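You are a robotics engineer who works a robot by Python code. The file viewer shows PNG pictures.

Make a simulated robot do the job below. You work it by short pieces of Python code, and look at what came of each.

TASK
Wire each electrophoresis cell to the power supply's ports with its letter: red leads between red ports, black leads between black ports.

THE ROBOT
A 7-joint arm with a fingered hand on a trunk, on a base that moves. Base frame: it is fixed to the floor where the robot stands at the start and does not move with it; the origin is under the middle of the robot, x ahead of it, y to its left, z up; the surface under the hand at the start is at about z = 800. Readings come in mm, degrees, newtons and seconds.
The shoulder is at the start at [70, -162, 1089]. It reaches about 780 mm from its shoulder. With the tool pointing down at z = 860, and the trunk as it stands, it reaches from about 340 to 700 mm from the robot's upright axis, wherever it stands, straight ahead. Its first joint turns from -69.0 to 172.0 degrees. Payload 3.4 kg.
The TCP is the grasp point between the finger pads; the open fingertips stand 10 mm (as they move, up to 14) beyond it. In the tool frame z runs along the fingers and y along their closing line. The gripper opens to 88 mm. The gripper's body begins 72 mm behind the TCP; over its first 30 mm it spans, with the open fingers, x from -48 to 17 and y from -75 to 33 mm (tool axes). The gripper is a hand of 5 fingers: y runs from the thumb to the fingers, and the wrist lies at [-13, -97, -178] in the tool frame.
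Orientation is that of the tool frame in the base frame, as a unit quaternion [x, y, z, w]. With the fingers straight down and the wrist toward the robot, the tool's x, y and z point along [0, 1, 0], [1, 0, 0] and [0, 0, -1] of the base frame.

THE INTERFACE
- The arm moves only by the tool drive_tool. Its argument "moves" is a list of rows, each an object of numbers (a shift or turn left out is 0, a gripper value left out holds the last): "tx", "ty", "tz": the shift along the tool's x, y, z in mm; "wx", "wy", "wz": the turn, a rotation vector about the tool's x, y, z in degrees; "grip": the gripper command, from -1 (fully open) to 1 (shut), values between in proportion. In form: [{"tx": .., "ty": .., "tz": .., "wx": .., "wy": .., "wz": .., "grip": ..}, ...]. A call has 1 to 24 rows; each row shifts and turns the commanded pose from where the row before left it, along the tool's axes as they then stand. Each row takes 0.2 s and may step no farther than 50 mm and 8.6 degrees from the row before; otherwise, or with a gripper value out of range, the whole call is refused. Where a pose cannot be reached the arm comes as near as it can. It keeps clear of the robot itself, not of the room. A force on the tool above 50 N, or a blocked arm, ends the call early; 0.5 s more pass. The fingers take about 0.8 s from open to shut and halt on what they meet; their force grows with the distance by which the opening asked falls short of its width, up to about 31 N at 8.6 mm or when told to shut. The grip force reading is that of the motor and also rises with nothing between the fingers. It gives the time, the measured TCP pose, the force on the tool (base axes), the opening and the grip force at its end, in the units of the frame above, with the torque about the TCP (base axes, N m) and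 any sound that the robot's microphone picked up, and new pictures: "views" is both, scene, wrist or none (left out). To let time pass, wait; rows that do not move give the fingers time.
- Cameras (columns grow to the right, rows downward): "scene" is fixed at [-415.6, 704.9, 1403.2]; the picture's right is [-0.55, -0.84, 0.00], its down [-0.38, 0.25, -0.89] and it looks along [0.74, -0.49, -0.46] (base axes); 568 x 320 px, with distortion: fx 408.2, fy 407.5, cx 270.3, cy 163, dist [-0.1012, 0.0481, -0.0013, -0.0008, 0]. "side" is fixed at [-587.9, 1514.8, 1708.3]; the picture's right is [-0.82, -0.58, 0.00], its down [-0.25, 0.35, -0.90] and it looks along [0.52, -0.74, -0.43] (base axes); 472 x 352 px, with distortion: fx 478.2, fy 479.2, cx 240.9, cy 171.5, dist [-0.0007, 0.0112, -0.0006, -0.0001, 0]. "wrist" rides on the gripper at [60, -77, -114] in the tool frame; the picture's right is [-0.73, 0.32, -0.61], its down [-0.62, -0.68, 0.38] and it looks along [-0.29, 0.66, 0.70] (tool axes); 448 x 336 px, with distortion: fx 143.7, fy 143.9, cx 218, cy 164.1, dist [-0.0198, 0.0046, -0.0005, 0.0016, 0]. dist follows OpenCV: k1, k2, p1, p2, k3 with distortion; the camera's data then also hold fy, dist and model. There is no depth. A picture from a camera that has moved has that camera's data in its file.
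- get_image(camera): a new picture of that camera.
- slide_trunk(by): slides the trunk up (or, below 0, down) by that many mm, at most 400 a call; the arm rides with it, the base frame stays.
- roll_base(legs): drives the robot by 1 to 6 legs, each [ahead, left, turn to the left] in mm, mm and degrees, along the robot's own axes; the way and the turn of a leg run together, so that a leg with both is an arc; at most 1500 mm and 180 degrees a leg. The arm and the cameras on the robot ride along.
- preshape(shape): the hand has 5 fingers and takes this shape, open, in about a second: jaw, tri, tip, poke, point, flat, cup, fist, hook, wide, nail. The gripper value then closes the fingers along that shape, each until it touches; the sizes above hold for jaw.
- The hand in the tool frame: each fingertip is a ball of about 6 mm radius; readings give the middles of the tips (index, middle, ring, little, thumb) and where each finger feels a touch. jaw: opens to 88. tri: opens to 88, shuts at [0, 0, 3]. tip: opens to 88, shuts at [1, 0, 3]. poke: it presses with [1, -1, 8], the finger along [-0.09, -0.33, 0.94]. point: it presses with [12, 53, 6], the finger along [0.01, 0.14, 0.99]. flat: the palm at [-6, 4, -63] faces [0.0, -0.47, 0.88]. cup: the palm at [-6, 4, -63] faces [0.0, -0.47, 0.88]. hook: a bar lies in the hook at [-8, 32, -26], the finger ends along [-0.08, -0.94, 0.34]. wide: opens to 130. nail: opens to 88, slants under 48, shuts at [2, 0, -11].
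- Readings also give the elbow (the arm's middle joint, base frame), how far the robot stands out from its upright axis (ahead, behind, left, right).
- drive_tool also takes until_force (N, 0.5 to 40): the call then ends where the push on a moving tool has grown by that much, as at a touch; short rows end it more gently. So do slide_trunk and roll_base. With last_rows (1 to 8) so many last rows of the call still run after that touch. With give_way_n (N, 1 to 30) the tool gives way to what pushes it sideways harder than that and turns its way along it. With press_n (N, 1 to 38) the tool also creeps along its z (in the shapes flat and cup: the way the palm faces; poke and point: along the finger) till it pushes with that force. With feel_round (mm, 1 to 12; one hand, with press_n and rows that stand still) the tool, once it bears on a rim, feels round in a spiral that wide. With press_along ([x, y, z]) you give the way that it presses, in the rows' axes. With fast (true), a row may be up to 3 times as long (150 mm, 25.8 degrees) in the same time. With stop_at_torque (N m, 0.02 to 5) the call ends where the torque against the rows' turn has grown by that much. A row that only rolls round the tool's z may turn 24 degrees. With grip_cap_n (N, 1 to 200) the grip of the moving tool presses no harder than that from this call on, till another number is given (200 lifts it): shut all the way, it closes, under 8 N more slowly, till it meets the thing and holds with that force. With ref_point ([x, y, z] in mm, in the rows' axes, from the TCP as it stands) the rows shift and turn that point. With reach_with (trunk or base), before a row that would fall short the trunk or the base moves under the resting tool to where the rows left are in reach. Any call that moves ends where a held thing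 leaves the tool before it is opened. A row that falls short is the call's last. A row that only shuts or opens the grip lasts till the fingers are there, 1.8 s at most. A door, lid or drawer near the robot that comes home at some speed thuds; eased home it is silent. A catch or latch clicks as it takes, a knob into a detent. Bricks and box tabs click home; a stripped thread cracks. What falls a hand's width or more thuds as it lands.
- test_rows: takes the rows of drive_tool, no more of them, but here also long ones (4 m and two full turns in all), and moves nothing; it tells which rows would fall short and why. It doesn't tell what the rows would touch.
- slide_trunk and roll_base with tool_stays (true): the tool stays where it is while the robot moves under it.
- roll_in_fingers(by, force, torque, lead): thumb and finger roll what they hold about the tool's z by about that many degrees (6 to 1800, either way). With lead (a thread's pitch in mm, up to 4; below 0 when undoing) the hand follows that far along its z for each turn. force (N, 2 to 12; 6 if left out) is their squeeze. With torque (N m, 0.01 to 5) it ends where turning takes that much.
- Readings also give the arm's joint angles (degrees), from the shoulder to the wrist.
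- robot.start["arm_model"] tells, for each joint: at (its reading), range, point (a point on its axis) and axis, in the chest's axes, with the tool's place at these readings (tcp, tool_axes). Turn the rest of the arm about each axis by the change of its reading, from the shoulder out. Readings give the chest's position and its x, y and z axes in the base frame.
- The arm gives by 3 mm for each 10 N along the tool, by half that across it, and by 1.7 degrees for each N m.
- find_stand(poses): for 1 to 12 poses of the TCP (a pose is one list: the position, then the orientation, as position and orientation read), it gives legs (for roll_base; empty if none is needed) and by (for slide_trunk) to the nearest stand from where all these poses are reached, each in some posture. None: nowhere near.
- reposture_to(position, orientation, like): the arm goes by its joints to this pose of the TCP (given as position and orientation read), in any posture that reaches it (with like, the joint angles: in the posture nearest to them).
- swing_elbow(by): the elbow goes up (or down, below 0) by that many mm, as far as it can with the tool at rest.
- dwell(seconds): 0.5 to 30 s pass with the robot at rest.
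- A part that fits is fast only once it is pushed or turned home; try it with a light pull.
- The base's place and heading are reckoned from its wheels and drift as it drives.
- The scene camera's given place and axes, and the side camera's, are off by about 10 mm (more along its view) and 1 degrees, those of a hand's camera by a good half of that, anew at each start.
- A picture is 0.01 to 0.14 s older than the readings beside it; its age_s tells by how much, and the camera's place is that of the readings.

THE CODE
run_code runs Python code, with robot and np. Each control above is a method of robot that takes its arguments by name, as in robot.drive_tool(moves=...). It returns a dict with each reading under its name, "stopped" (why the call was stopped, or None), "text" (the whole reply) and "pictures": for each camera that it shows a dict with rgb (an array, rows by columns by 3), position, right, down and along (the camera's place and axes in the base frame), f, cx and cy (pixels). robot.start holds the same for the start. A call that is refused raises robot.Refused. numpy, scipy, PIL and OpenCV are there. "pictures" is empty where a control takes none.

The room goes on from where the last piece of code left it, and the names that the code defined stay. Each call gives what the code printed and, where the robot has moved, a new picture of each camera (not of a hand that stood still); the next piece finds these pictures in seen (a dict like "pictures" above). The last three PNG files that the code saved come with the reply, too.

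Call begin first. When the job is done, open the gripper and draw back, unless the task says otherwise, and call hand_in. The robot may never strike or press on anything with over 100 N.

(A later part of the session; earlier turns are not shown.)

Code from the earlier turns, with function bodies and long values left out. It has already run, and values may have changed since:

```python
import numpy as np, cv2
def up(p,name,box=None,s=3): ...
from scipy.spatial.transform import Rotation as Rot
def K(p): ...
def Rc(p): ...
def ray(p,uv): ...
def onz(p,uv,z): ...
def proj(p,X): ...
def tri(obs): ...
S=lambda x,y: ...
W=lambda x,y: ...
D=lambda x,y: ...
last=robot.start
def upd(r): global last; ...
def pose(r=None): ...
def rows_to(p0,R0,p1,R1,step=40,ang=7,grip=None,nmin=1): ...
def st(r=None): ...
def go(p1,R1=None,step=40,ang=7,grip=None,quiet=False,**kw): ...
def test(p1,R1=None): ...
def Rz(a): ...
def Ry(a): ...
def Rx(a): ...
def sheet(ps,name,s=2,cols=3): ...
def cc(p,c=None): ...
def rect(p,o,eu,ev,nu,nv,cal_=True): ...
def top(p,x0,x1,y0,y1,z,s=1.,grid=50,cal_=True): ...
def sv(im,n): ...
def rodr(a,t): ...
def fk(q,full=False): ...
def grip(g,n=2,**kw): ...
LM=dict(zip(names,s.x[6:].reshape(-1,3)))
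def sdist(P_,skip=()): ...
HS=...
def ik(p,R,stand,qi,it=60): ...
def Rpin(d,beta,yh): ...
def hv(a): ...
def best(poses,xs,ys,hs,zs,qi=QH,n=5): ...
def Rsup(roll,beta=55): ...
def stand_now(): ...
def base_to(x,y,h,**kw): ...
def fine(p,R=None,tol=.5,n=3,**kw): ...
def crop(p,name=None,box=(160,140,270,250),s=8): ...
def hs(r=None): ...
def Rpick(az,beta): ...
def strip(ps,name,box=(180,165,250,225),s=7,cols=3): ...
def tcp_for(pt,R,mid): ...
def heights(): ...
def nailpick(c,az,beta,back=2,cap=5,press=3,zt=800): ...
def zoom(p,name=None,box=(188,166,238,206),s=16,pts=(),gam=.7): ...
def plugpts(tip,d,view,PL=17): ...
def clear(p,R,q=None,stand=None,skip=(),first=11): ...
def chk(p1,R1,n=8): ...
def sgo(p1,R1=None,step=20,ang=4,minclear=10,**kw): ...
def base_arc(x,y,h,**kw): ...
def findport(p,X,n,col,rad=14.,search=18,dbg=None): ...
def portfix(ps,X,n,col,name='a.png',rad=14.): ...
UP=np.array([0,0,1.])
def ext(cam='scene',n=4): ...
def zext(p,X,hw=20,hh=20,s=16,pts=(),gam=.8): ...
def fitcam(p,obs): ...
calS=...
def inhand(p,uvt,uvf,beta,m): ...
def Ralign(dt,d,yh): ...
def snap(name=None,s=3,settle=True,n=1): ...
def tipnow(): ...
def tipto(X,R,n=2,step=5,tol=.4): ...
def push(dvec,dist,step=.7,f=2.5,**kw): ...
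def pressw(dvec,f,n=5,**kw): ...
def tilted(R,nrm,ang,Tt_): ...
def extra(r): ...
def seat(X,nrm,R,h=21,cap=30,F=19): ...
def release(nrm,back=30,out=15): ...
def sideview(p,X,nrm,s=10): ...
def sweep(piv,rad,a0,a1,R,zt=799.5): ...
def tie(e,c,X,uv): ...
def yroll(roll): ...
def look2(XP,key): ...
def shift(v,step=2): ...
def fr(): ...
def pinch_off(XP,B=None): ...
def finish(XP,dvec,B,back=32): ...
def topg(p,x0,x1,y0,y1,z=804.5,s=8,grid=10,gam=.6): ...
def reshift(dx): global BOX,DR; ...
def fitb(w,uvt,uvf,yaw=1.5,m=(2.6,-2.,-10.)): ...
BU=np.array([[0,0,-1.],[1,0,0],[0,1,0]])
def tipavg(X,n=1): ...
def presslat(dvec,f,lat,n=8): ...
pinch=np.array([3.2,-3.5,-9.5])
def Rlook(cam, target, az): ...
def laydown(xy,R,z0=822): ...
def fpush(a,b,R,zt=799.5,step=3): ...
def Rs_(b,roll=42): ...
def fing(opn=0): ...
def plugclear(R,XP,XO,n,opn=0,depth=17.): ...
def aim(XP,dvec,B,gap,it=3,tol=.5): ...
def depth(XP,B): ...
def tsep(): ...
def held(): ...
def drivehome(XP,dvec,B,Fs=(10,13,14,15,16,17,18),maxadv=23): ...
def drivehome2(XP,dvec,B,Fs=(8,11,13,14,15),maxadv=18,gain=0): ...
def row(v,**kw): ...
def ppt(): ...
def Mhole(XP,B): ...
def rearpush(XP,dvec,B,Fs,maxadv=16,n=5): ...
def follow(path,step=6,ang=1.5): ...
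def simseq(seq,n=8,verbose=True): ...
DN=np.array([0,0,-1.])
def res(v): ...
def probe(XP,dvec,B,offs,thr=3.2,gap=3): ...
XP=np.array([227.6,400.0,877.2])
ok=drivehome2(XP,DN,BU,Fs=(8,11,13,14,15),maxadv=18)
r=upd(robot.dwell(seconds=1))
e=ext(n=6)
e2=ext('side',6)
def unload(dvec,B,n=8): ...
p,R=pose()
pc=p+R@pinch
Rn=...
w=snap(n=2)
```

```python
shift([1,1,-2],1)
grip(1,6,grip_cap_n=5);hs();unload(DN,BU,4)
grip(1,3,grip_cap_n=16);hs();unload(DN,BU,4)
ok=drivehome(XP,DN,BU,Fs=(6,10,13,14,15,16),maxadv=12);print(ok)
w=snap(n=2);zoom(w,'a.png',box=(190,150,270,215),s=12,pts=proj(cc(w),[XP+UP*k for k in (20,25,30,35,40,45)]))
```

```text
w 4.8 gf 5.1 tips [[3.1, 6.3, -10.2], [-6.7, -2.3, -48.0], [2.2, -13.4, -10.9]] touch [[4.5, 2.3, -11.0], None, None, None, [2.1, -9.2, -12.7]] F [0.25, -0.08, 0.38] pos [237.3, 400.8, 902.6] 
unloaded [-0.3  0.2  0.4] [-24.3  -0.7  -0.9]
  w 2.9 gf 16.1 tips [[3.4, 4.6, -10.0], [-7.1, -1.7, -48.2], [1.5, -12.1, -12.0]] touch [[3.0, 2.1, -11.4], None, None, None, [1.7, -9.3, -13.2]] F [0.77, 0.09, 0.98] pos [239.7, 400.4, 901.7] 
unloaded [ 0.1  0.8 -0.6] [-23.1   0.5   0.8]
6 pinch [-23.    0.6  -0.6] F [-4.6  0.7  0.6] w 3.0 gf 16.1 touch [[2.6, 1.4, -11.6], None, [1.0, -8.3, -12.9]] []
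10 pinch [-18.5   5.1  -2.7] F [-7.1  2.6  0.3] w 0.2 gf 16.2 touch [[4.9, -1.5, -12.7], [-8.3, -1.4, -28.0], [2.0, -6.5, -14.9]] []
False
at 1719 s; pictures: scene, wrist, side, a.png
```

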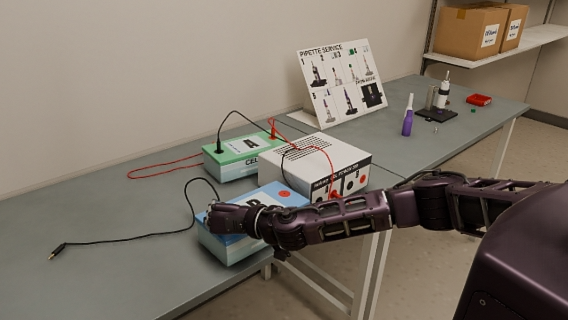

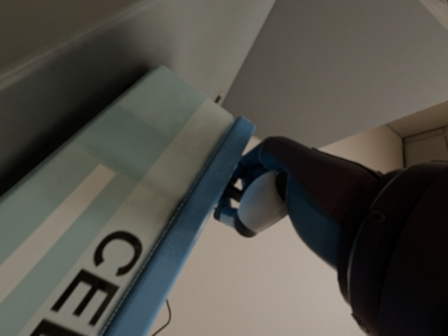

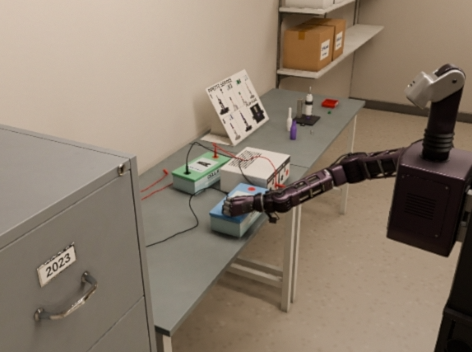

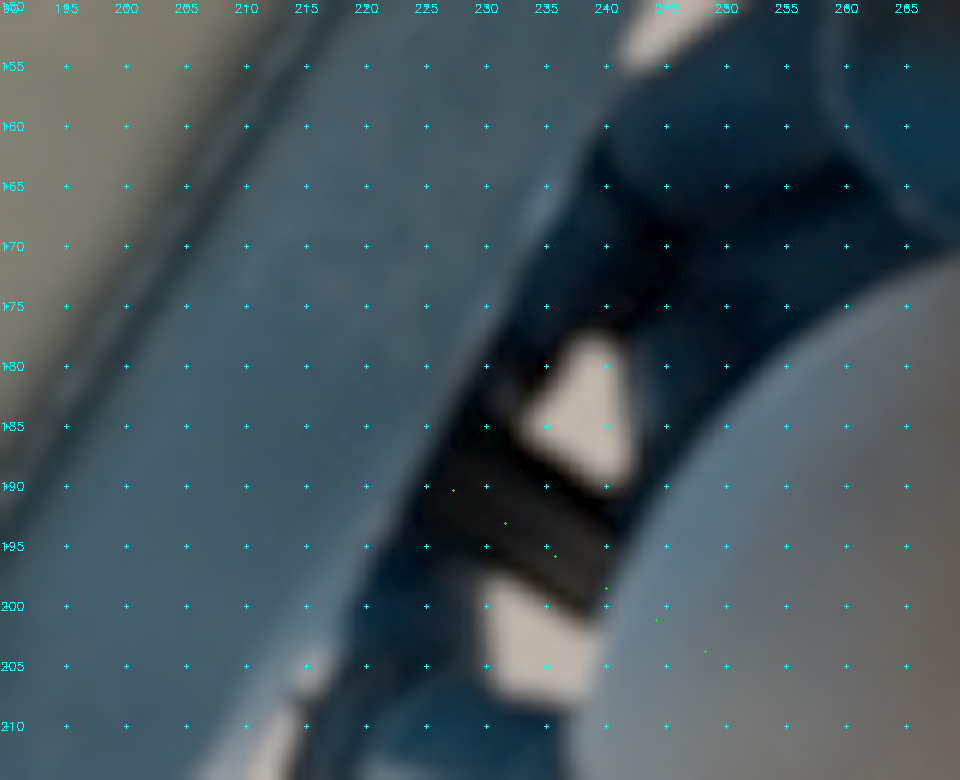

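```python
grip(0.5,4);hs();shift([0,0,2]);p,R=pose();zz=R[:,2]*[1,1,0];zz/=np.linalg.norm(zz)
shift(-zz*35+UP*8,4);shift(UP*25,5);hs()
wa=snap(n=3);shift(UP*25+[0,25,0],6);wb=snap(n=3)
e=ext(n=6)
sv(np.hstack([sideview(wa,XP,UP),sideview(wb,XP,UP)]),'a.png');up(e,'b.png',(170,150,300,270),8)
```

```text
w 23.3 gf 0.1 tips [[1.6, 18.0, -10.0], [-7.7, -1.8, -35.8], [2.0, -18.3, -12.0]] touch [None, [-7.8, -1.0, -22.5], None, None, None] F [-1.89, 1.04, 0.16] pos [243.6, 399.2, 898.6] 
  w 23.1 gf 0.1 tips [[2.1, 17.8, -11.7], [-8.1, -3.2, -40.0], [2.0, -18.3, -12.0]] touch None F [0.3, -0.5, -0.3] pos [205.2, 406.5, 930.5]
at 1729 s; pictures: scene, wrist, side, a.png, b.png
```

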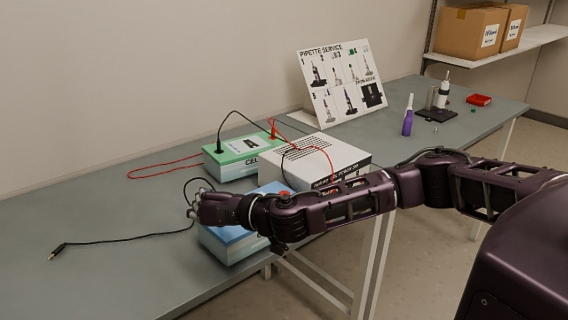

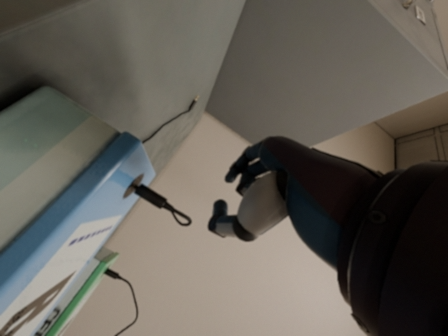

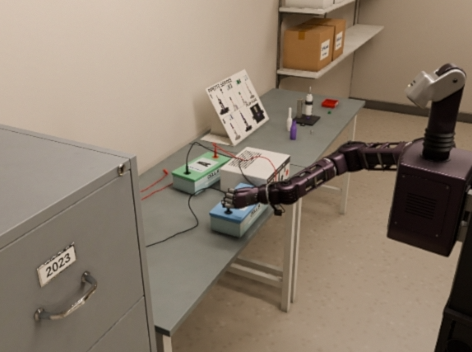

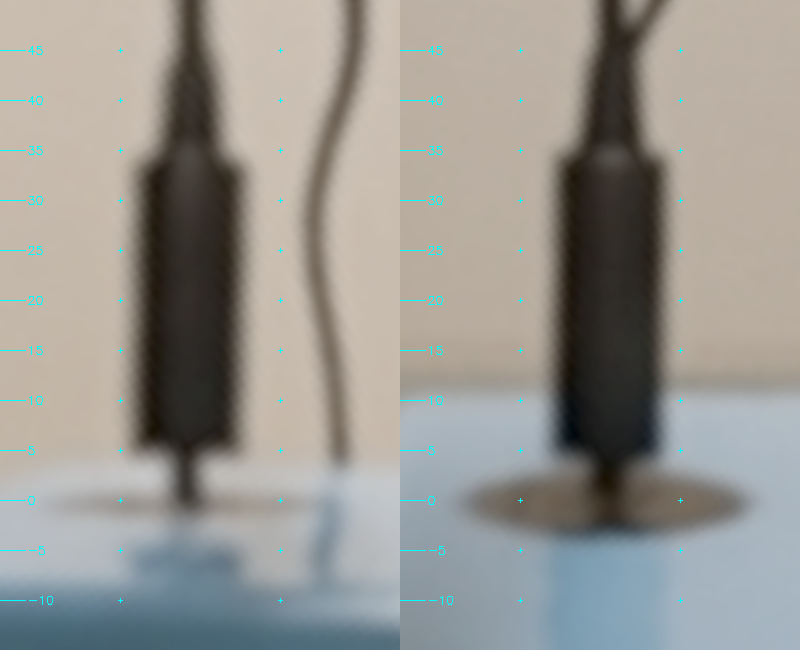

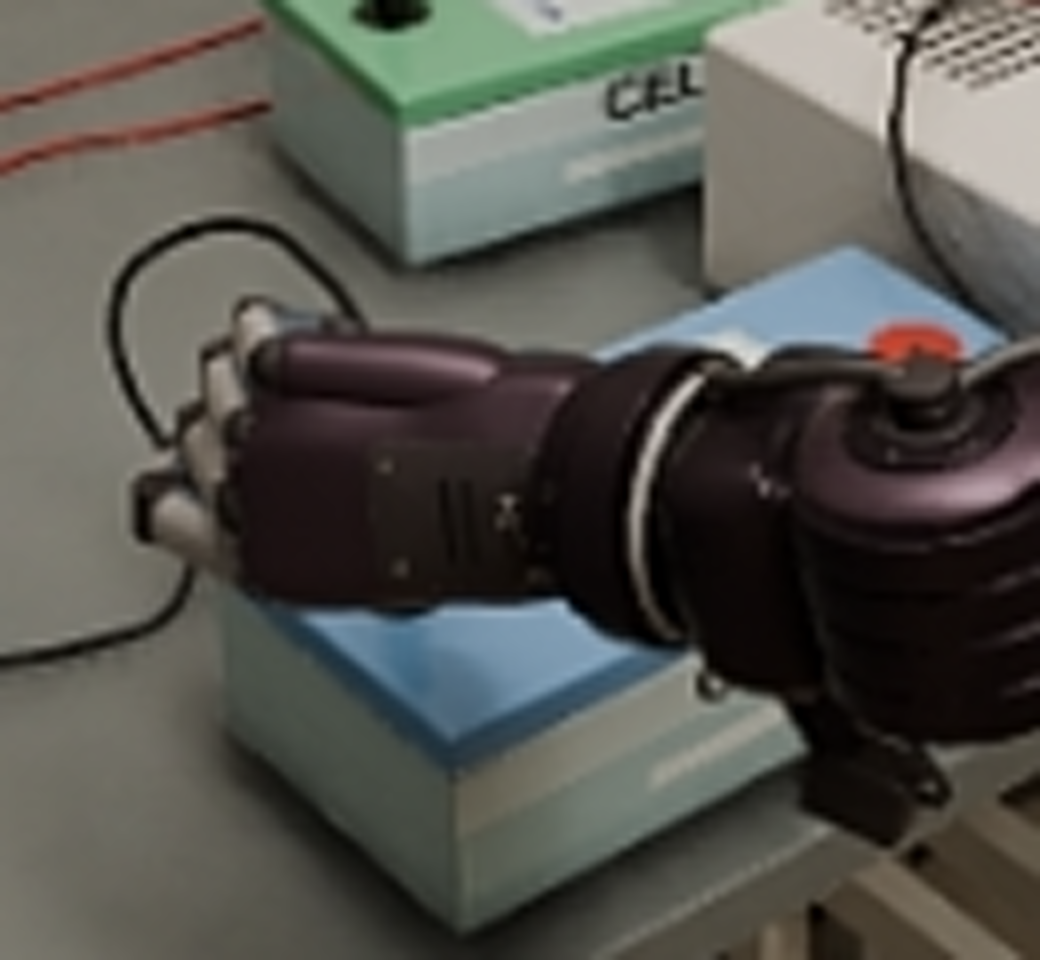

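```python
def axisoff(p,X,nrm,h0=10,h1=28,col='k',s=10):
    nrm=np.array(nrm,float);v=X-cc(p)['position'];eu=np.cross(v,nrm);eu/=np.linalg.norm(eu)
    im=rect(p,X-eu*14+nrm*h1,eu/s,-nrm/s,28*s+1,int((h1-h0)*s)).astype(float)
    f=(-im.mean(2) if col=='k' else im[...,0]-im[...,1]).mean(0);g=np.gradient(cv2.GaussianBlur(f[None],(0,0),4)[0])
    a,b=g.argmax(),g.argmin();return eu,((a+b)/2)/s-14,(b-a)/s
def axisfit(ps,X,nrm,**kw):
    A=[];b=[]
    for p in ps:
        eu,o,wd=axisoff(p,X,nrm,**kw);print('  eu',eu,'off %.1f w %.1f'%(o,wd));A.append(eu);b.append(o)
    A.append(np.array(nrm,float));b.append(0);d=np.linalg.lstsq(np.array(A),np.array(b),rcond=None)[0];print('  axis shift',d,'res',np.array(A)@d-b);return X+d
R=pose()[1];pv=[wa,wb]
for p_ in [(200,380,965),(195,345,965)]:
    sgo(p_,R,step=8);pv.append(snap(n=3))
for p_ in [(200,400,975),(215,470,975)]:
    sgo(p_,R,step=10)
pv.append(snap(n=3))
XA=axisfit(pv,XP,UP);print(XA)
sv(np.hstack([sideview(p,XA,UP,6) for p in pv]),'a.png')
```

```text
at [200.2 378.7 965.8] J [ 70.  34. -93.  98. -18. -39.  12.] clear ((95.1, 'cellB', 14), 40, np.float64(0.0)) w 23.1 gf 0.1
at [193.4 346.8 964. ] J [ 69.  40. -92. 100. -19. -35.  13.] clear ((108.0, 'cellB', 14), 43, np.float64(0.0)) w 23.1 gf 0.0
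at [199.7 399.9 975.2] J [ 72.  31. -95.  98. -15. -41.  11.] clear ((112.5, 'cellB', 14), 40, np.float64(0.0)) w 23.1 gf 0.1
at [215.6 471.2 974.3] J [ 73.  18. -95.  87. -12. -43.  11.] clear ((92.5, 'cellB', 17), 38, np.float64(0.0)) w 23.1 gf 0.1
  eu [ 0.3 -1.   0. ] off -1.2 w 10.7
  eu [ 0.1 -1.   0. ] off 0.8 w 10.9
  eu [ 0.4 -0.9  0. ] off 0.0 w 10.6
  eu [ 0.5 -0.8  0. ] off -1.6 w 10.4
  eu [-0.1 -1.   0. ] off -0.1 w 11.2
  axis shift [-2.2 -0.2  0. ] res [ 0.7 -1.  -0.7  0.6  0.5  0. ]
[225.4 399.8 877.2]
at 1737 s; pictures: scene, wrist, side, a.png
```

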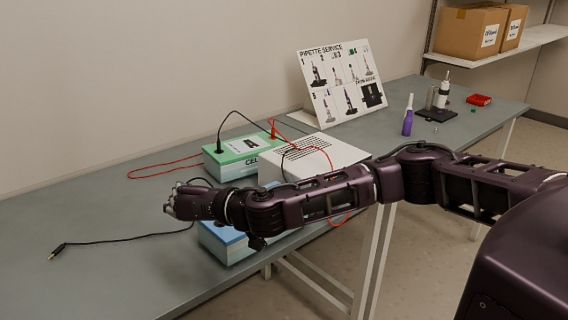

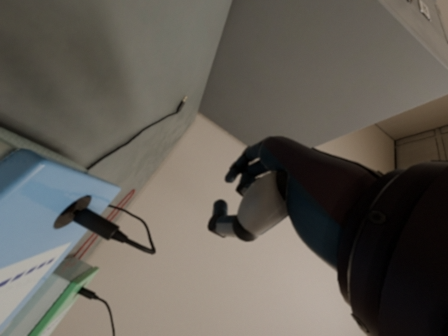

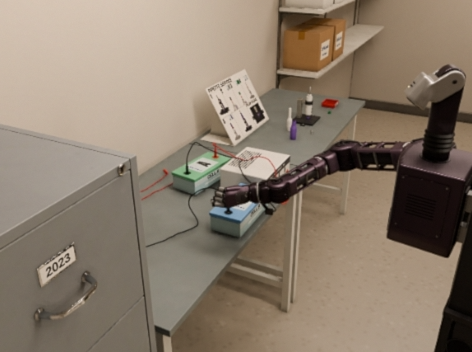

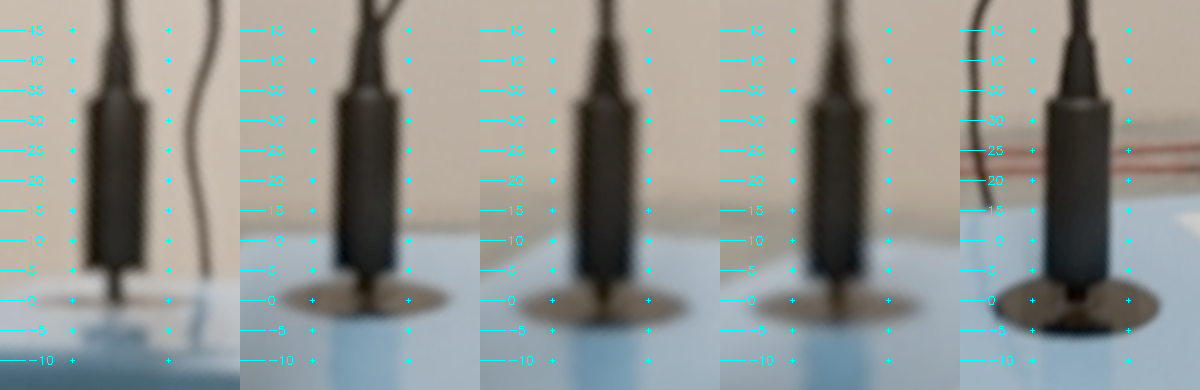

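```python
XP=XA.copy()
sgo((200,402,955),R,step=10)
grip(1,6,grip_cap_n=6);hs()
def pgo(X,step=3,it=2,tol=.7):
    for i in range(it+1):
        e_=X-ppt()
        if i and np.linalg.norm(e_)<tol: break
        shift(e_,step);upd(robot.dwell(seconds=.5))
pgo(XP+UP*59-np.array([25,0,0]),5,0);pgo(XP+UP*58,3);print(BU@(ppt()-XP),last['mean force'])
r=push(DN,14,.7,2);upd(robot.dwell(seconds=.5));print(r['stopped'],BU@(ppt()-XP),last['mean force']);hs()
w=snap(n=2);zoom(w,'a.png',box=(180,150,260,215),s=12,pts=proj(cc(w),[XP+UP*k for k in (20,25,30,35,40,45)]+[ppt()]))
```

```text
at [200.4 401.4 953.7] J [ 69.  30. -94.  95. -19. -40.  12.] clear ((93.2, 'cellB', 17), 38, np.float64(0.0)) w 23.1 gf 0.0
  w 0.0 gf 6.2 tips [[3.9, 2.4, -11.7], [-6.9, -2.9, -46.8], [2.6, -6.0, -12.1]] touch None F [-0.03, 0.0, 0.06] pos [200.6, 401.8, 953.6] 
[-58.6  -0.4  -0.8] [-0.65, -0.17, -0.78]
stopped in row 6: the force on the tool changed by as much as was asked; the commanded pose now lies on the row's line, as far along as the tool got [-57.1   1.   -0.8] [-0.9, -0.07, 0.57]
  w 0.0 gf 5.5 tips [[3.9, 2.4, -11.7], [-6.2, -1.0, -48.9], [2.6, -6.0, -12.1]] touch None F [-0.9, -0.07, 0.57] pos [237.2, 390.1, 936.1]
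at 1752 s; pictures: scene, wrist, side, a.png
```

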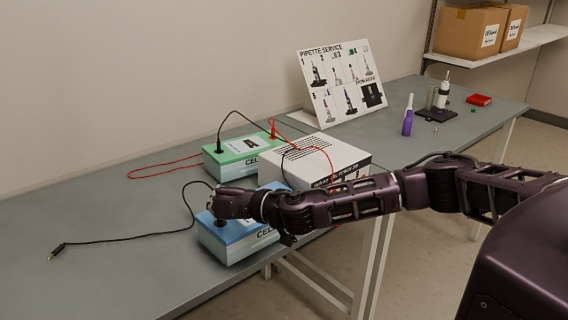

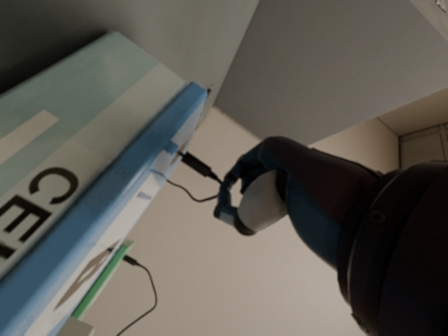

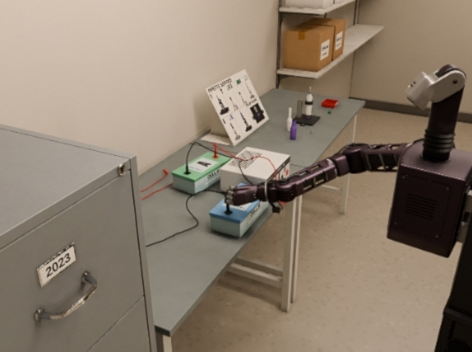

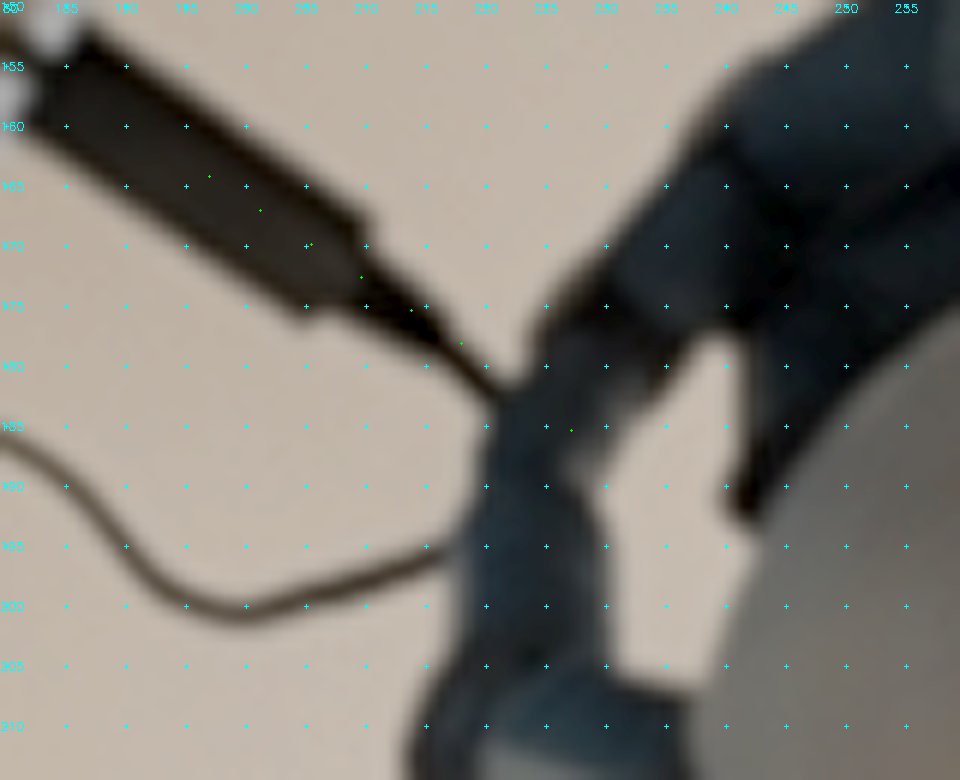

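```python
shift([-.7,.7,0]);r=push(DN,10,.7,3);upd(robot.dwell(seconds=.5));print(r['stopped'],BU@(ppt()-XP),last['mean force']);hs()
w=snap(n=2);zoom(w,'b.png',box=(180,150,260,215),s=12,pts=proj(cc(w),[XP+UP*k for k in (20,25,30,35,40,45)]+[ppt()]))
ok=rearpush(XP,DN,BU,(4,7,10,12,13,14),maxadv=12);print(ok)
w=snap(n=2);zoom(w,'a.png',box=(180,150,260,215),s=12,pts=proj(cc(w),[XP+UP*k for k in (20,25,30,35,40,45)]+[ppt()]))
```

```text
stopped in row 10: the force on the tool changed by as much as was asked; the commanded pose now lies on the row's line, as far along as the tool got [-54.    0.3  -1.7] [-0.56, 0.42, 2.96]
  w 0.0 gf 5.7 tips [[3.9, 2.4, -11.7], [-6.2, -1.0, -48.9], [2.6, -6.0, -12.1]] touch None F [-0.56, 0.42, 2.96] pos [236.5, 389.2, 933.0] 
4 pt [-53.6   0.5  -1.6] F [-3.3 -0.5  0.2] M [ 0. -0. -0.] touch None [3.9, 2.4, -11.7] []
7 pt [-51.   -0.3  -0.5] F [-5.   0.2  0. ] M [0. 0. 0.] touch None [3.9, 2.4, -11.7] []
10 pt [-50.2  -0.6  -0.1] F [-8.1 -0.1  0.2] M [-0.  0. -0.] touch None [3.9, 2.4, -11.7] []
12 pt [-46.6  -1.5   0.7] F [-8.9 -0.2  0.1] M [ 0.  0. -0.] touch None [3.9, 2.4, -11.7] ['heard: snap']
True
at 1762 s; pictures: scene, wrist, side, b.png, a.png
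```

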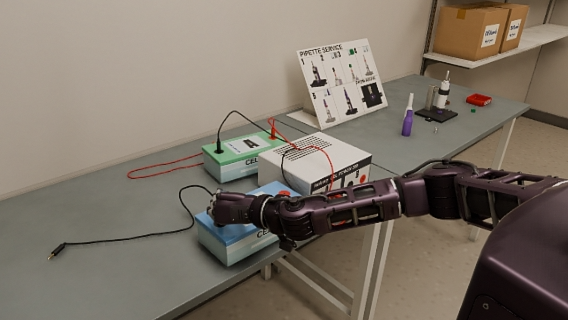

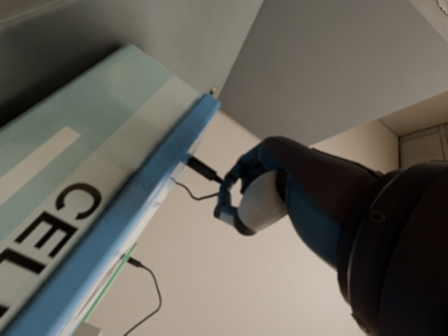

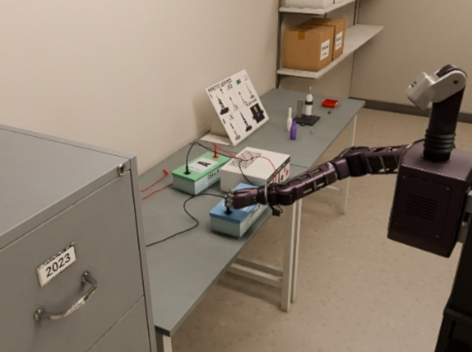

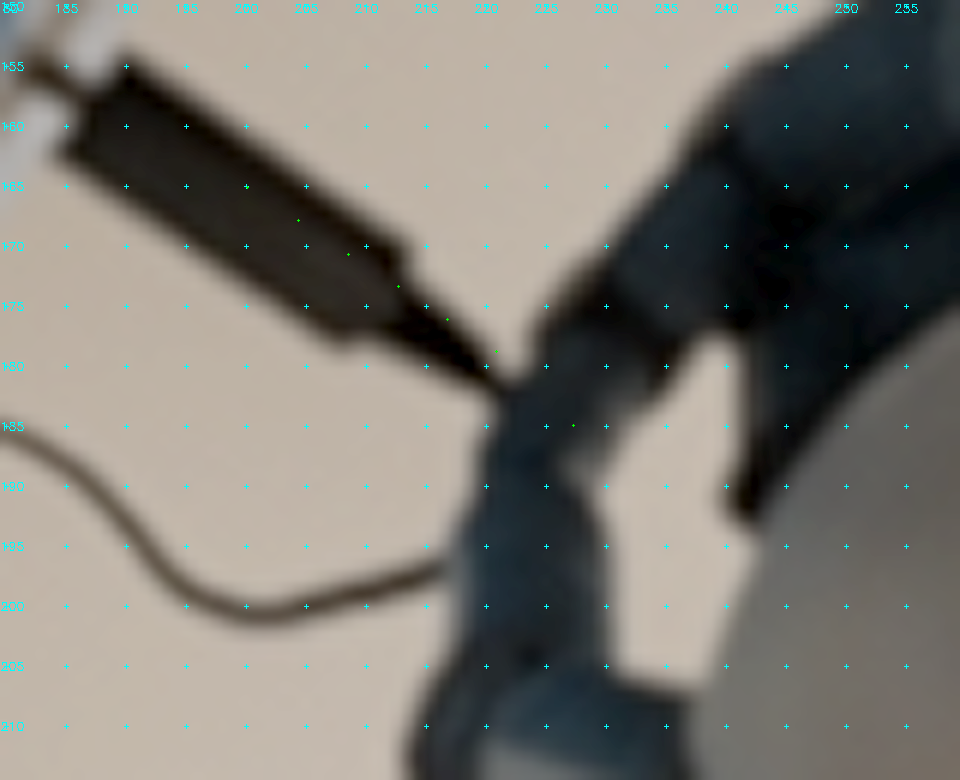

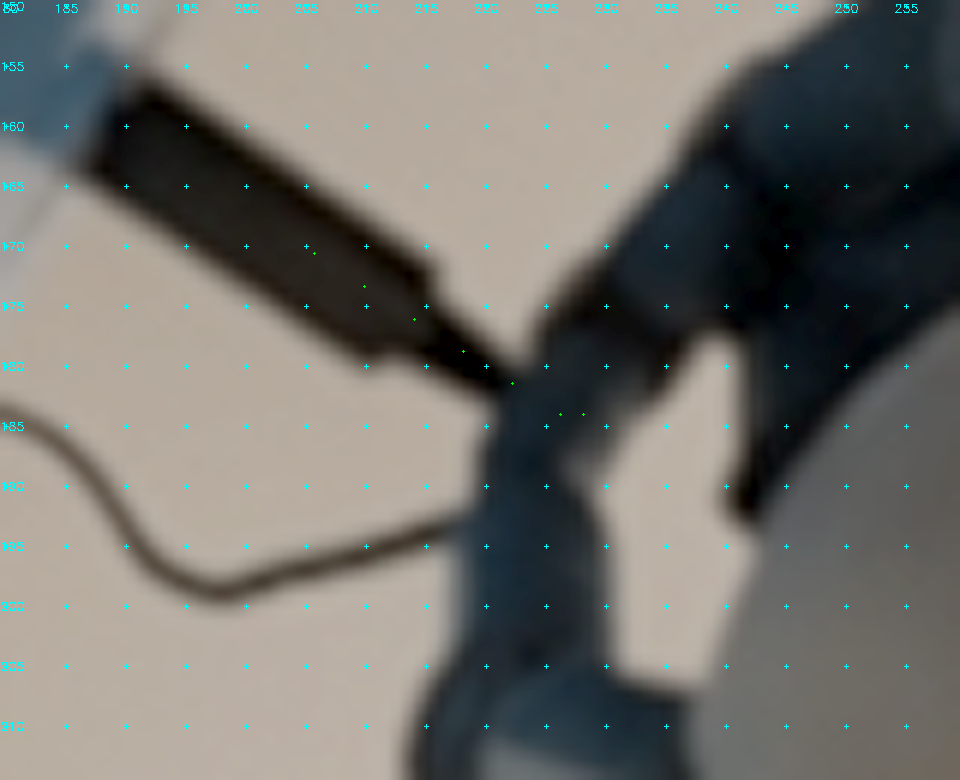

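```python
r=pressw(DN,12,3);print(BU@(ppt()-XP),r['mean force'])
shift(UP*12,3);shift([-35,5,0],5);w=snap(n=3)
shift([0,20,30],6);wb=snap(n=3);sv(np.hstack([sideview(w,XP,UP),sideview(wb,XP,UP)]),'a.png')
LM['Bb2']=XP.copy()
e=ext(n=6);qs=tie(e,calS,XP,(219.8,222.7));sv(top(qs,150,650,350,850,804,2),'b.png')
```

```text
[-44.9  -0.4   0.2] [0.19, 0.07, 9.11]
at 1769 s; pictures: scene, wrist, side, a.png, b.png
```

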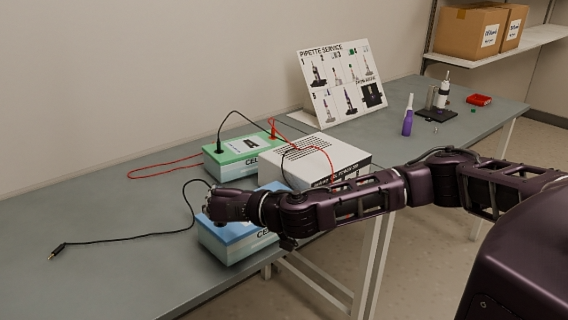

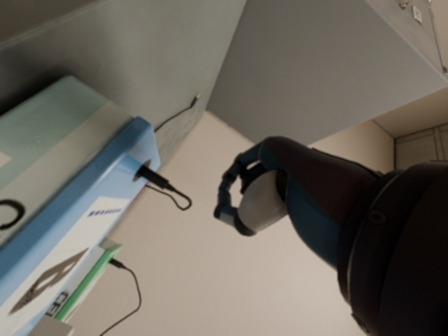

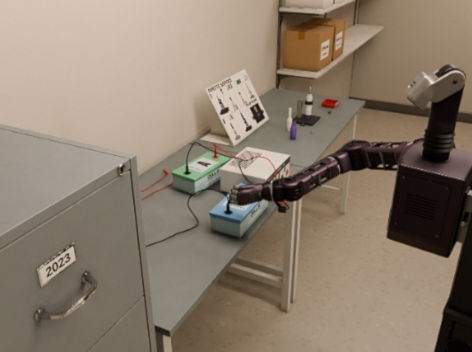

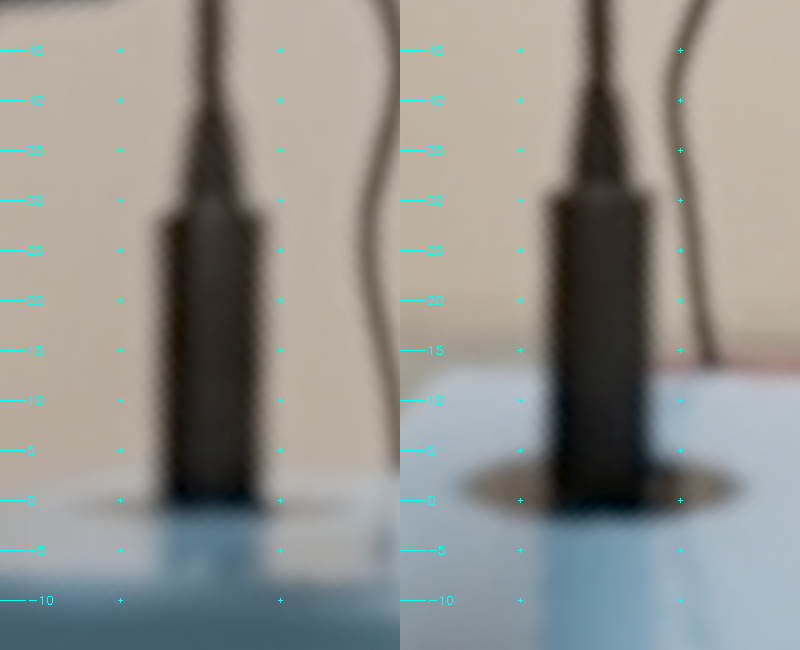

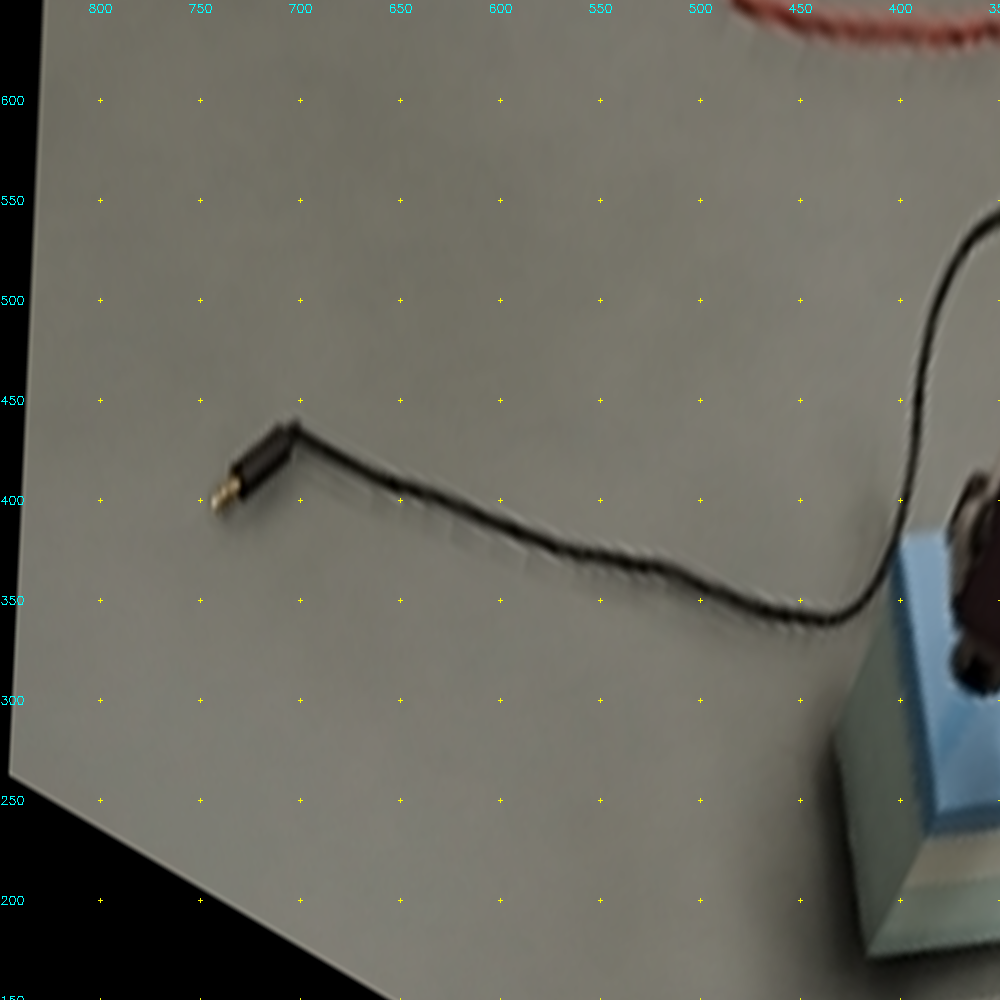

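```python
R=pose()[1];grip(0.5,3)
sgo((200,470,1050),R,step=15)
s0=stand_now();z_=s0[3];R45=Rpin(hv(160)+[0,0,-1],78,hv(70))
simseq([((380,600,1050),R,(-260,500,0,z_)),((380,620,1030),R45,(-260,500,0,z_)),((380,620,1030),R45,(-150,500,20,z_)),((420,700,950),Rpick(132,80),(-150,500,20,z_)),((420,720,797),Rpick(132,80),(-150,500,20,z_))])
```

```text
at [ 200.1  470.6 1049.3] J [ 83.  21. -94.  97.   1. -50.   4.] clear ((109.7, 'cellB', 17), 31, np.float64(0.0)) w 22.0 gf 0.0
[ 380.  600. 1050.] [-260.   500.     0.  1171.7] err 0.0 margin 30 dq 1 [ 81.  15. -92.  92.   1. -51.   2.] (122.6, 'cellB', 17)
[ 380.  620. 1030.] [-260.   500.     0.  1171.7] err 0.0 margin 28 dq 8 [ 91.   5. -89.  68.  64. -51.  -9.] (159.9, 'cellB', 17)
[ 380.  620. 1030.] [-150.   500.    20.  1171.7] err 0.0 margin 18 dq 8 [ 104.   39. -104.  117.   50.  -63.   31.] (237.4, 'cellB', 30)
[420. 700. 950.] [-150.   500.    20.  1171.7] err 0.0 margin 21 dq 5 [  91.   27. -101.   82.   75.  -44.   44.] (215.5, 'cab', 17)
[420. 720. 797.] [-150.   500.    20.  1171.7] err 0.0 margin 39 dq 4 [  73.   17. -102.   62.   67.  -31.   41.] (63.9, 'table', 14)
at 1773 s; pictures: scene, wrist, side
```

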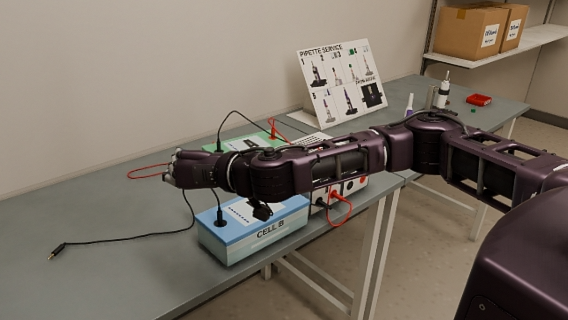

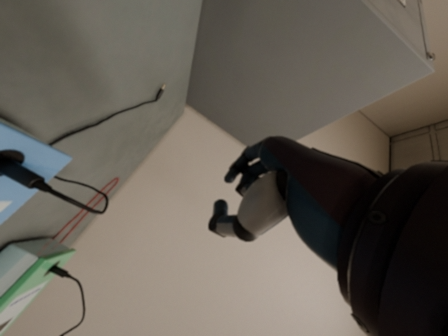

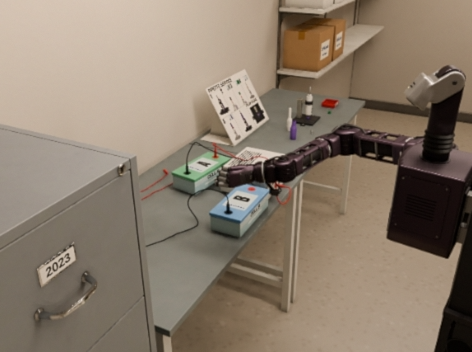

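```python
base_arc(-260,520,0)
sgo((385,620,1040),R45,step=20,ang=5)
base_arc(-150,520,20,tool_stays=True)
sgo((420,700,950),Rpick(132,80),step=20,ang=5);print(last['elbow'])
sgo((426,716,850),Rpick(132,80),step=15);print(last['elbow'])
w=snap(n=3);sv(topg(w,360,480,660,790),'a.png')
```

```text
base [-261.3, 527.5, -0.0] None tcp [376.9, 588.6, 1048.9] w 22.0
at [ 383.8  619.6 1041.2] J [ 90.   9. -87.  70.  64. -52. -12.] clear ((154.7, 'cellB', 17), 31, np.float64(0.0)) w 22.0 gf 0.0
base [-149.0, 520.1, 20.3] None tcp [386.7, 621.9, 1041.0] w 22.0
pos [422.5 698.6 948.3] F [-0.6  0.2  0. ] w 22.0 gf 0.0 J [ 76.  31. -79.  85.  64. -57.  38.] stop None
   err 3.3 mm 0.3 deg
at [422.5 698.6 948.3] J [ 76.  31. -79.  85.  64. -57.  38.] clear ((215.5, 'cellB', 19), 13, np.float64(0.0)) w 22.0 gf 0.0
[274.3, 363.6, 1117.4]
at [425.8 717.6 850.6] J [ 66.  24. -81.  73.  58. -46.  35.] clear ((116.9, 'table', 14), 27, np.float64(0.0)) w 22.0 gf 0.1
[261.2, 390.0, 1066.3]
at 1787 s; pictures: scene, wrist, side, a.png
```

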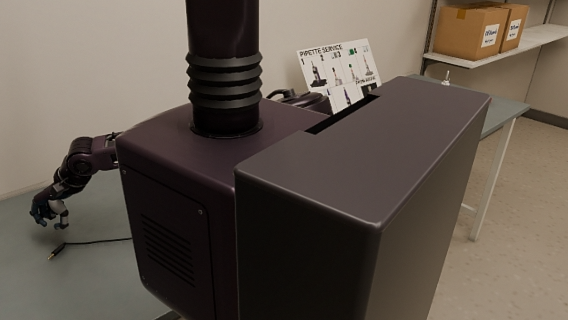

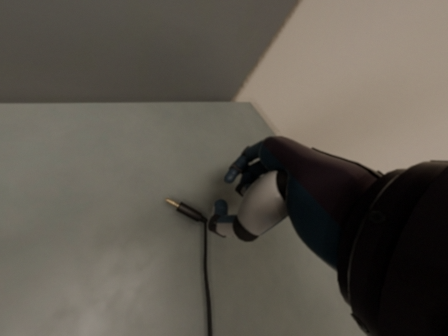

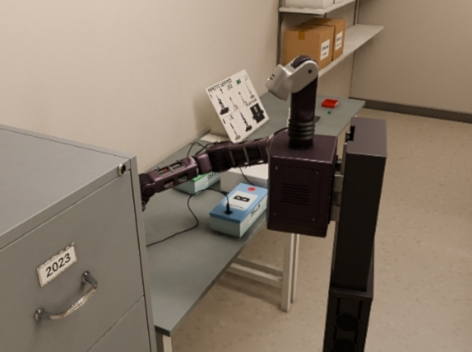

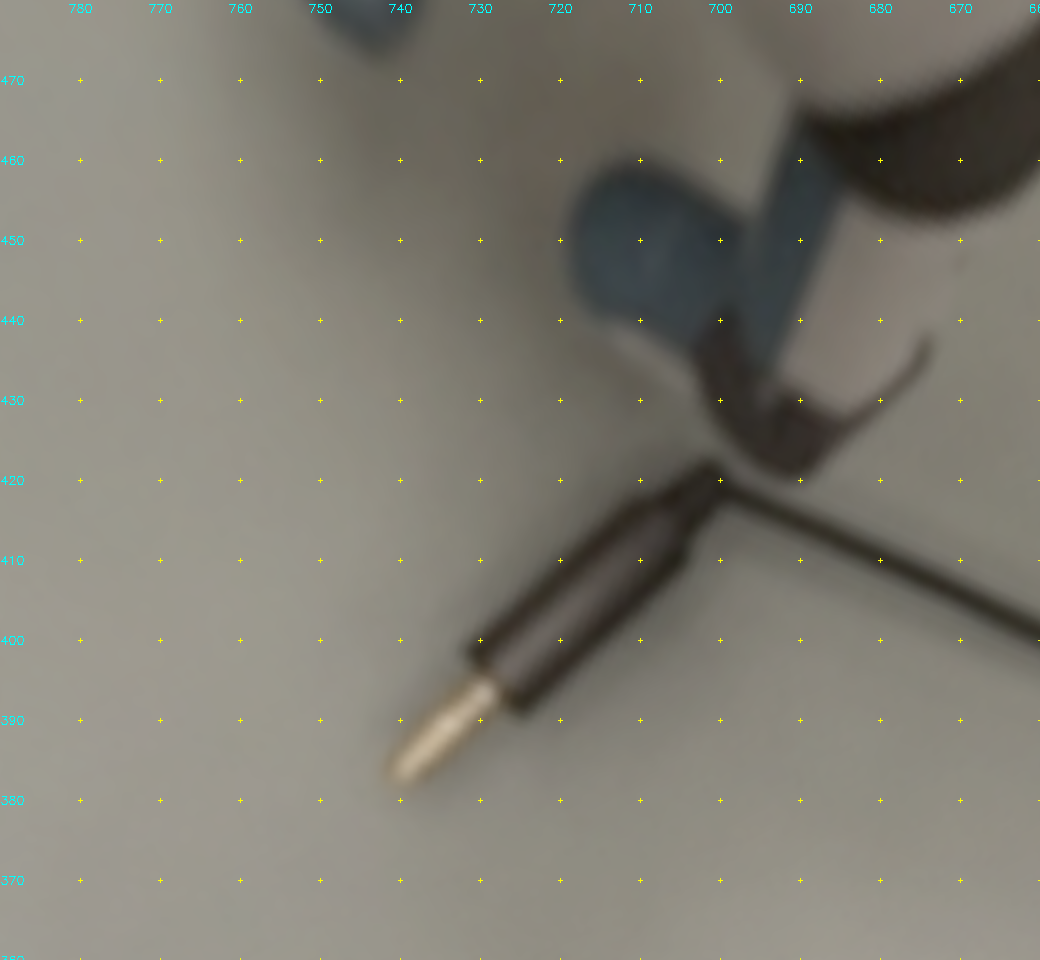

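```python
upd(robot.slide_trunk(by=50,tool_stays=True));print(last['elbow'],test([405,717,795],Rpick(133.7,78))[:60])
nailpick((404.6,716.8),133.7,78,back=2,zt=799.5)
assert held()
shift([0,0,3],1);hs()
for c_ in (8,12,16): grip(1,3,grip_cap_n=c_);hs()
shift([0,0,20],4);hs();shift([0,0,40],6);hs()
w=snap(n=3);zoom(w,'a.png',box=(178,160,248,215),s=14)
```

```text
[249.5, 404.5, 1093.7] every row is in reach
fingertips at the last pose, as now be
approach err [0.3 0.8 0. ]
pos [406.3 716.2 795.7] F [0.  0.9 1.6] w 22.5 gf 0.1 J [ 56.  19. -82.  59.  60. -33.  26.] stop stopped in row 16: the force on the tool changed by as much as was asked; the commanded pose now lies on the row's line, as far along as the tool got
   err 9.0 mm 0.4 deg
  w 21.8 gf 0.1 tips [[2.0, 16.8, -11.2], [-6.9, -3.1, -38.9], [1.5, -17.6, -11.9]] touch [[-2.2, 13.1, -5.0], None, None, None, [-2.1, -13.0, -5.4]] F [-0.04, 0.46, 2.5] pos [406.5, 716.3, 795.7] 
[807.0, 832.3, 836.6, 840.4, 807.7]
  w 7.0 gf 5.2 tips [[2.6, 7.4, -10.1], [-6.8, -2.8, -47.0], [2.2, -13.7, -11.8]] touch [[2.2, 5.0, -8.7], None, None, None, [2.1, -8.7, -10.6]] F [0.65, -0.09, 2.77] pos [407.4, 716.7, 794.9] 
[805.3, 839.5, 842.8, 844.7, 807.0]
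  w 7.0 gf 4.4 tips [[2.6, 7.4, -10.1], [-7.3, -2.6, -47.9], [2.2, -13.7, -11.8]] touch [[2.5, 5.1, -10.0], None, None, None, [2.0, -8.4, -10.9]] F [0.29, 0.08, 3.25] pos [407.4, 716.7, 794.9] 
  w 6.7 gf 3.1 tips [[3.4, 8.0, -10.2], [-7.2, -2.9, -46.5], [2.2, -13.7, -11.8]] touch [[3.3, 4.2, -9.9], None, None, None, [2.1, -7.7, -10.5]] F [0.0, 0.3, 0.2] pos [406.6, 716.2, 795.4] 
  w 7.5 gf 4.0 tips [[3.4, 8.0, -10.2], [-7.4, -3.6, -45.0], [2.2, -13.7, -11.8]] touch [[2.8, 5.0, -10.6], None, None, None, [1.3, -7.9, -11.6]] F [-0.02, -0.03, -0.14] pos [406.6, 716.4, 795.6] 
  w 5.9 gf 6.0 tips [[3.4, 8.0, -10.2], [-6.4, -3.0, -47.7], [2.8, -11.9, -10.8]] touch [[2.6, 3.8, -10.4], None, None, None, [2.9, -8.4, -11.5]] F [0.11, 0.04, -0.41] pos [406.6, 716.4, 795.6] 
  w 6.8 gf 7.3 tips [[4.4, 7.7, -9.9], [-7.4, -1.8, -48.7], [3.1, -12.2, -11.8]] touch [[4.0, 3.8, -9.8], None, None, None, [2.9, -7.9, -11.7]] F [0.12, -0.27, 0.0] pos [407.8, 716.4, 796.6] 
  w 6.7 gf 7.5 tips [[4.4, 7.7, -9.9], [-7.4, -1.8, -48.7], [3.1, -12.2, -11.8]] touch [[3.7, 4.3, -9.5], None, None, None, [2.9, -7.7, -10.9]] F [-0.6, 0.1, -0.7] pos [406.2, 716.2, 817.7] 
  w 6.7 gf 6.9 tips [[4.4, 7.7, -9.9], [-7.4, -1.8, -48.7], [3.1, -12.2, -11.8]] touch [[3.4, 4.4, -9.6], None, None, None, [2.9, -8.1, -10.6]] F [-0.5, 0.4, -1.1] pos [406.3, 716.2, 856.2]
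at 1805 s; pictures: scene, wrist, side, a.png
```

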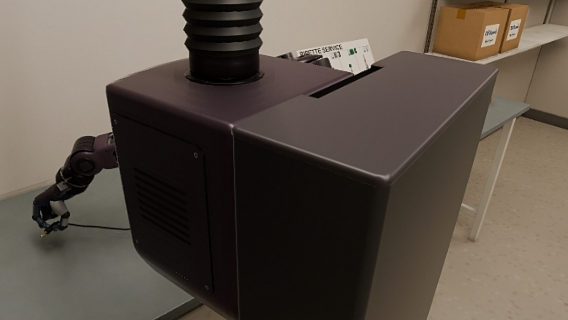

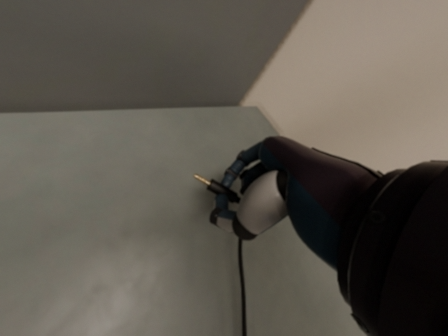

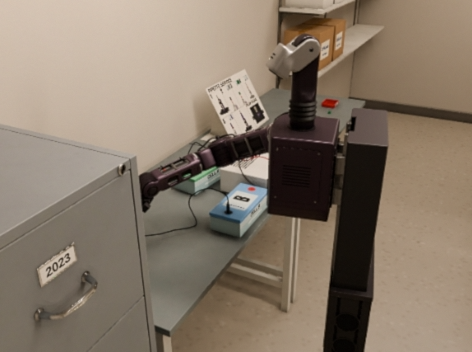

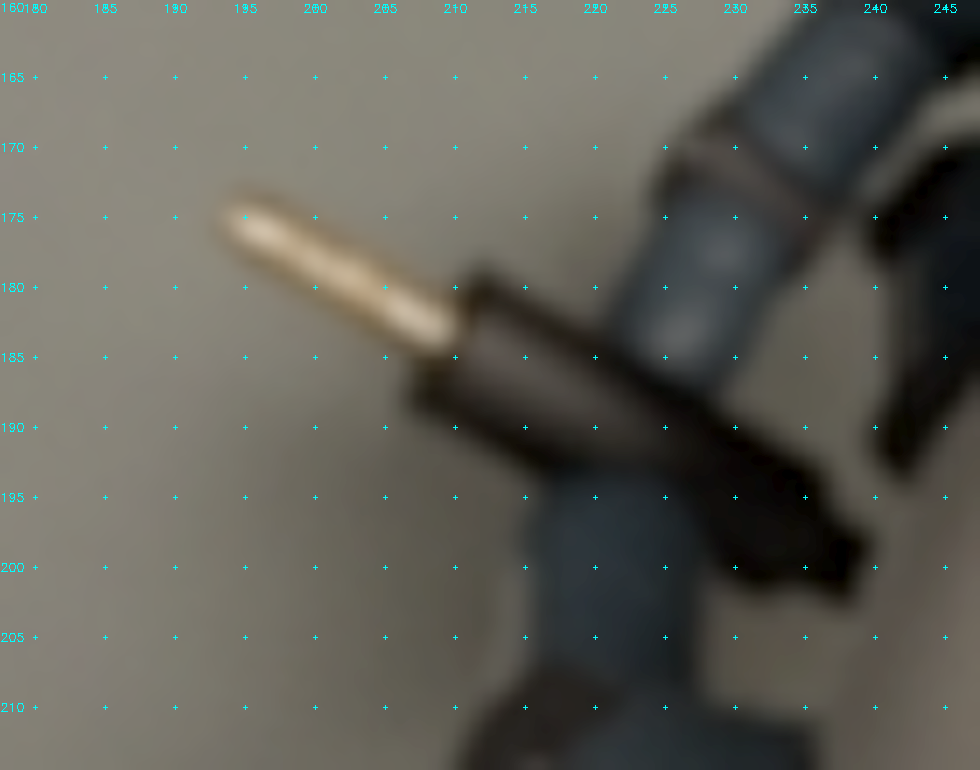

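```python
s0=stand_now();XS=np.array([242.2,9.2,840.]);RS=Rs_(80,12)
seqk=[((370,640,1040),Rpick(110,78),s0),((370,640,1220),Rpick(110,78),(*s0[:3],1400)),((400,540,1200),Rpick(65,78),(*s0[:3],1400)),((80,350,1200),Rpick(45,78),(-440,520,0,1400)),((130,270,1130),Rpick(20,78),(-440,520,0,1400)),((70,35,1130),Rpick(20,78),(-500,285,0,1400)),((70,35,1020),Rpick(20,78),(-500,285,0,1290)),((70,0,880),RS,(-500,285,0,1290)),((170,0,850),RS,(-375,285,0,1290)),((222,4,832),RS,(-375,285,0,1290))]
simseq(seqk)
for p_,_,_ in seqk: print(np.linalg.norm(np.array(p_)-[225,400,917]).round())
```

```text
[ 370.  640. 1040.] [-149.1  520.1   20.3 1227. ] err 0.0 margin 13 dq 8 [ 87.  43. -89. 113.  54. -68.  80.] (145.1, 'table', 14)
[ 370.  640. 1220.] [-149.1  520.1   20.3 1400. ] err 0.0 margin 15 dq 4 [ 102.   42. -108.  113.   58.  -58.   88.] (235.3, 'cab', 17)
[ 400.  540. 1200.] [-149.1  520.1   20.3 1400. ] err 0.0 margin 8 dq 6 [ 115.   40. -129.  116.   58.  -73.  133.] (240.2, 'cab', 17)
[  80.  350. 1200.] [-440.  520.    0. 1400.] err 0.0 margin 9 dq 1 [ 117.   39. -132.  117.   59.  -71.  135.] (293.4, 'cab', 17)
[ 130.  270. 1130.] [-440.  520.    0. 1400.] err 0.0 margin 9 dq 4 [ 103.   37. -132.   94.   61.  -72.  142.] (329.7, 'cellB', 14)
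[  70.   35. 1130.] [-500.  285.    0. 1400.] err 0.0 margin 8 dq 0 [ 103.   37. -131.   94.   61.  -73.  142.] (323.0, 'ps', 14)
[  70.   35. 1020.] [-500.  285.    0. 1290.] err 0.0 margin 8 dq 0 [ 103.   37. -131.   94.   61.  -73.  142.] (261.2, 'ps', 14)
[ 70.   0. 880.] [-500.  285.    0. 1290.] err 0.0 margin 10 dq 4 [  78.   36. -119.   68.   64.  -60.  136.] (155.0, 'ps', 17)
[170.   0. 850.] [-375.  285.    0. 1290.] err 0.0 margin 21 dq 1 [  73.   38. -115.   71.   57.  -60.  140.] (75.3, 'ps', 17)
[222.   4. 832.] [-375.  285.    0. 1290.] err 0.0 margin 21 dq 5 [  67.   26. -109.   43.   65.  -56.  123.] (25.2, 'ps', 14)
306.0
413.0
361.0
322.0
267.0
450.0
410.0
431.0
409.0
405.0
at 1805 s; pictures: none, as the robot has not moved
```

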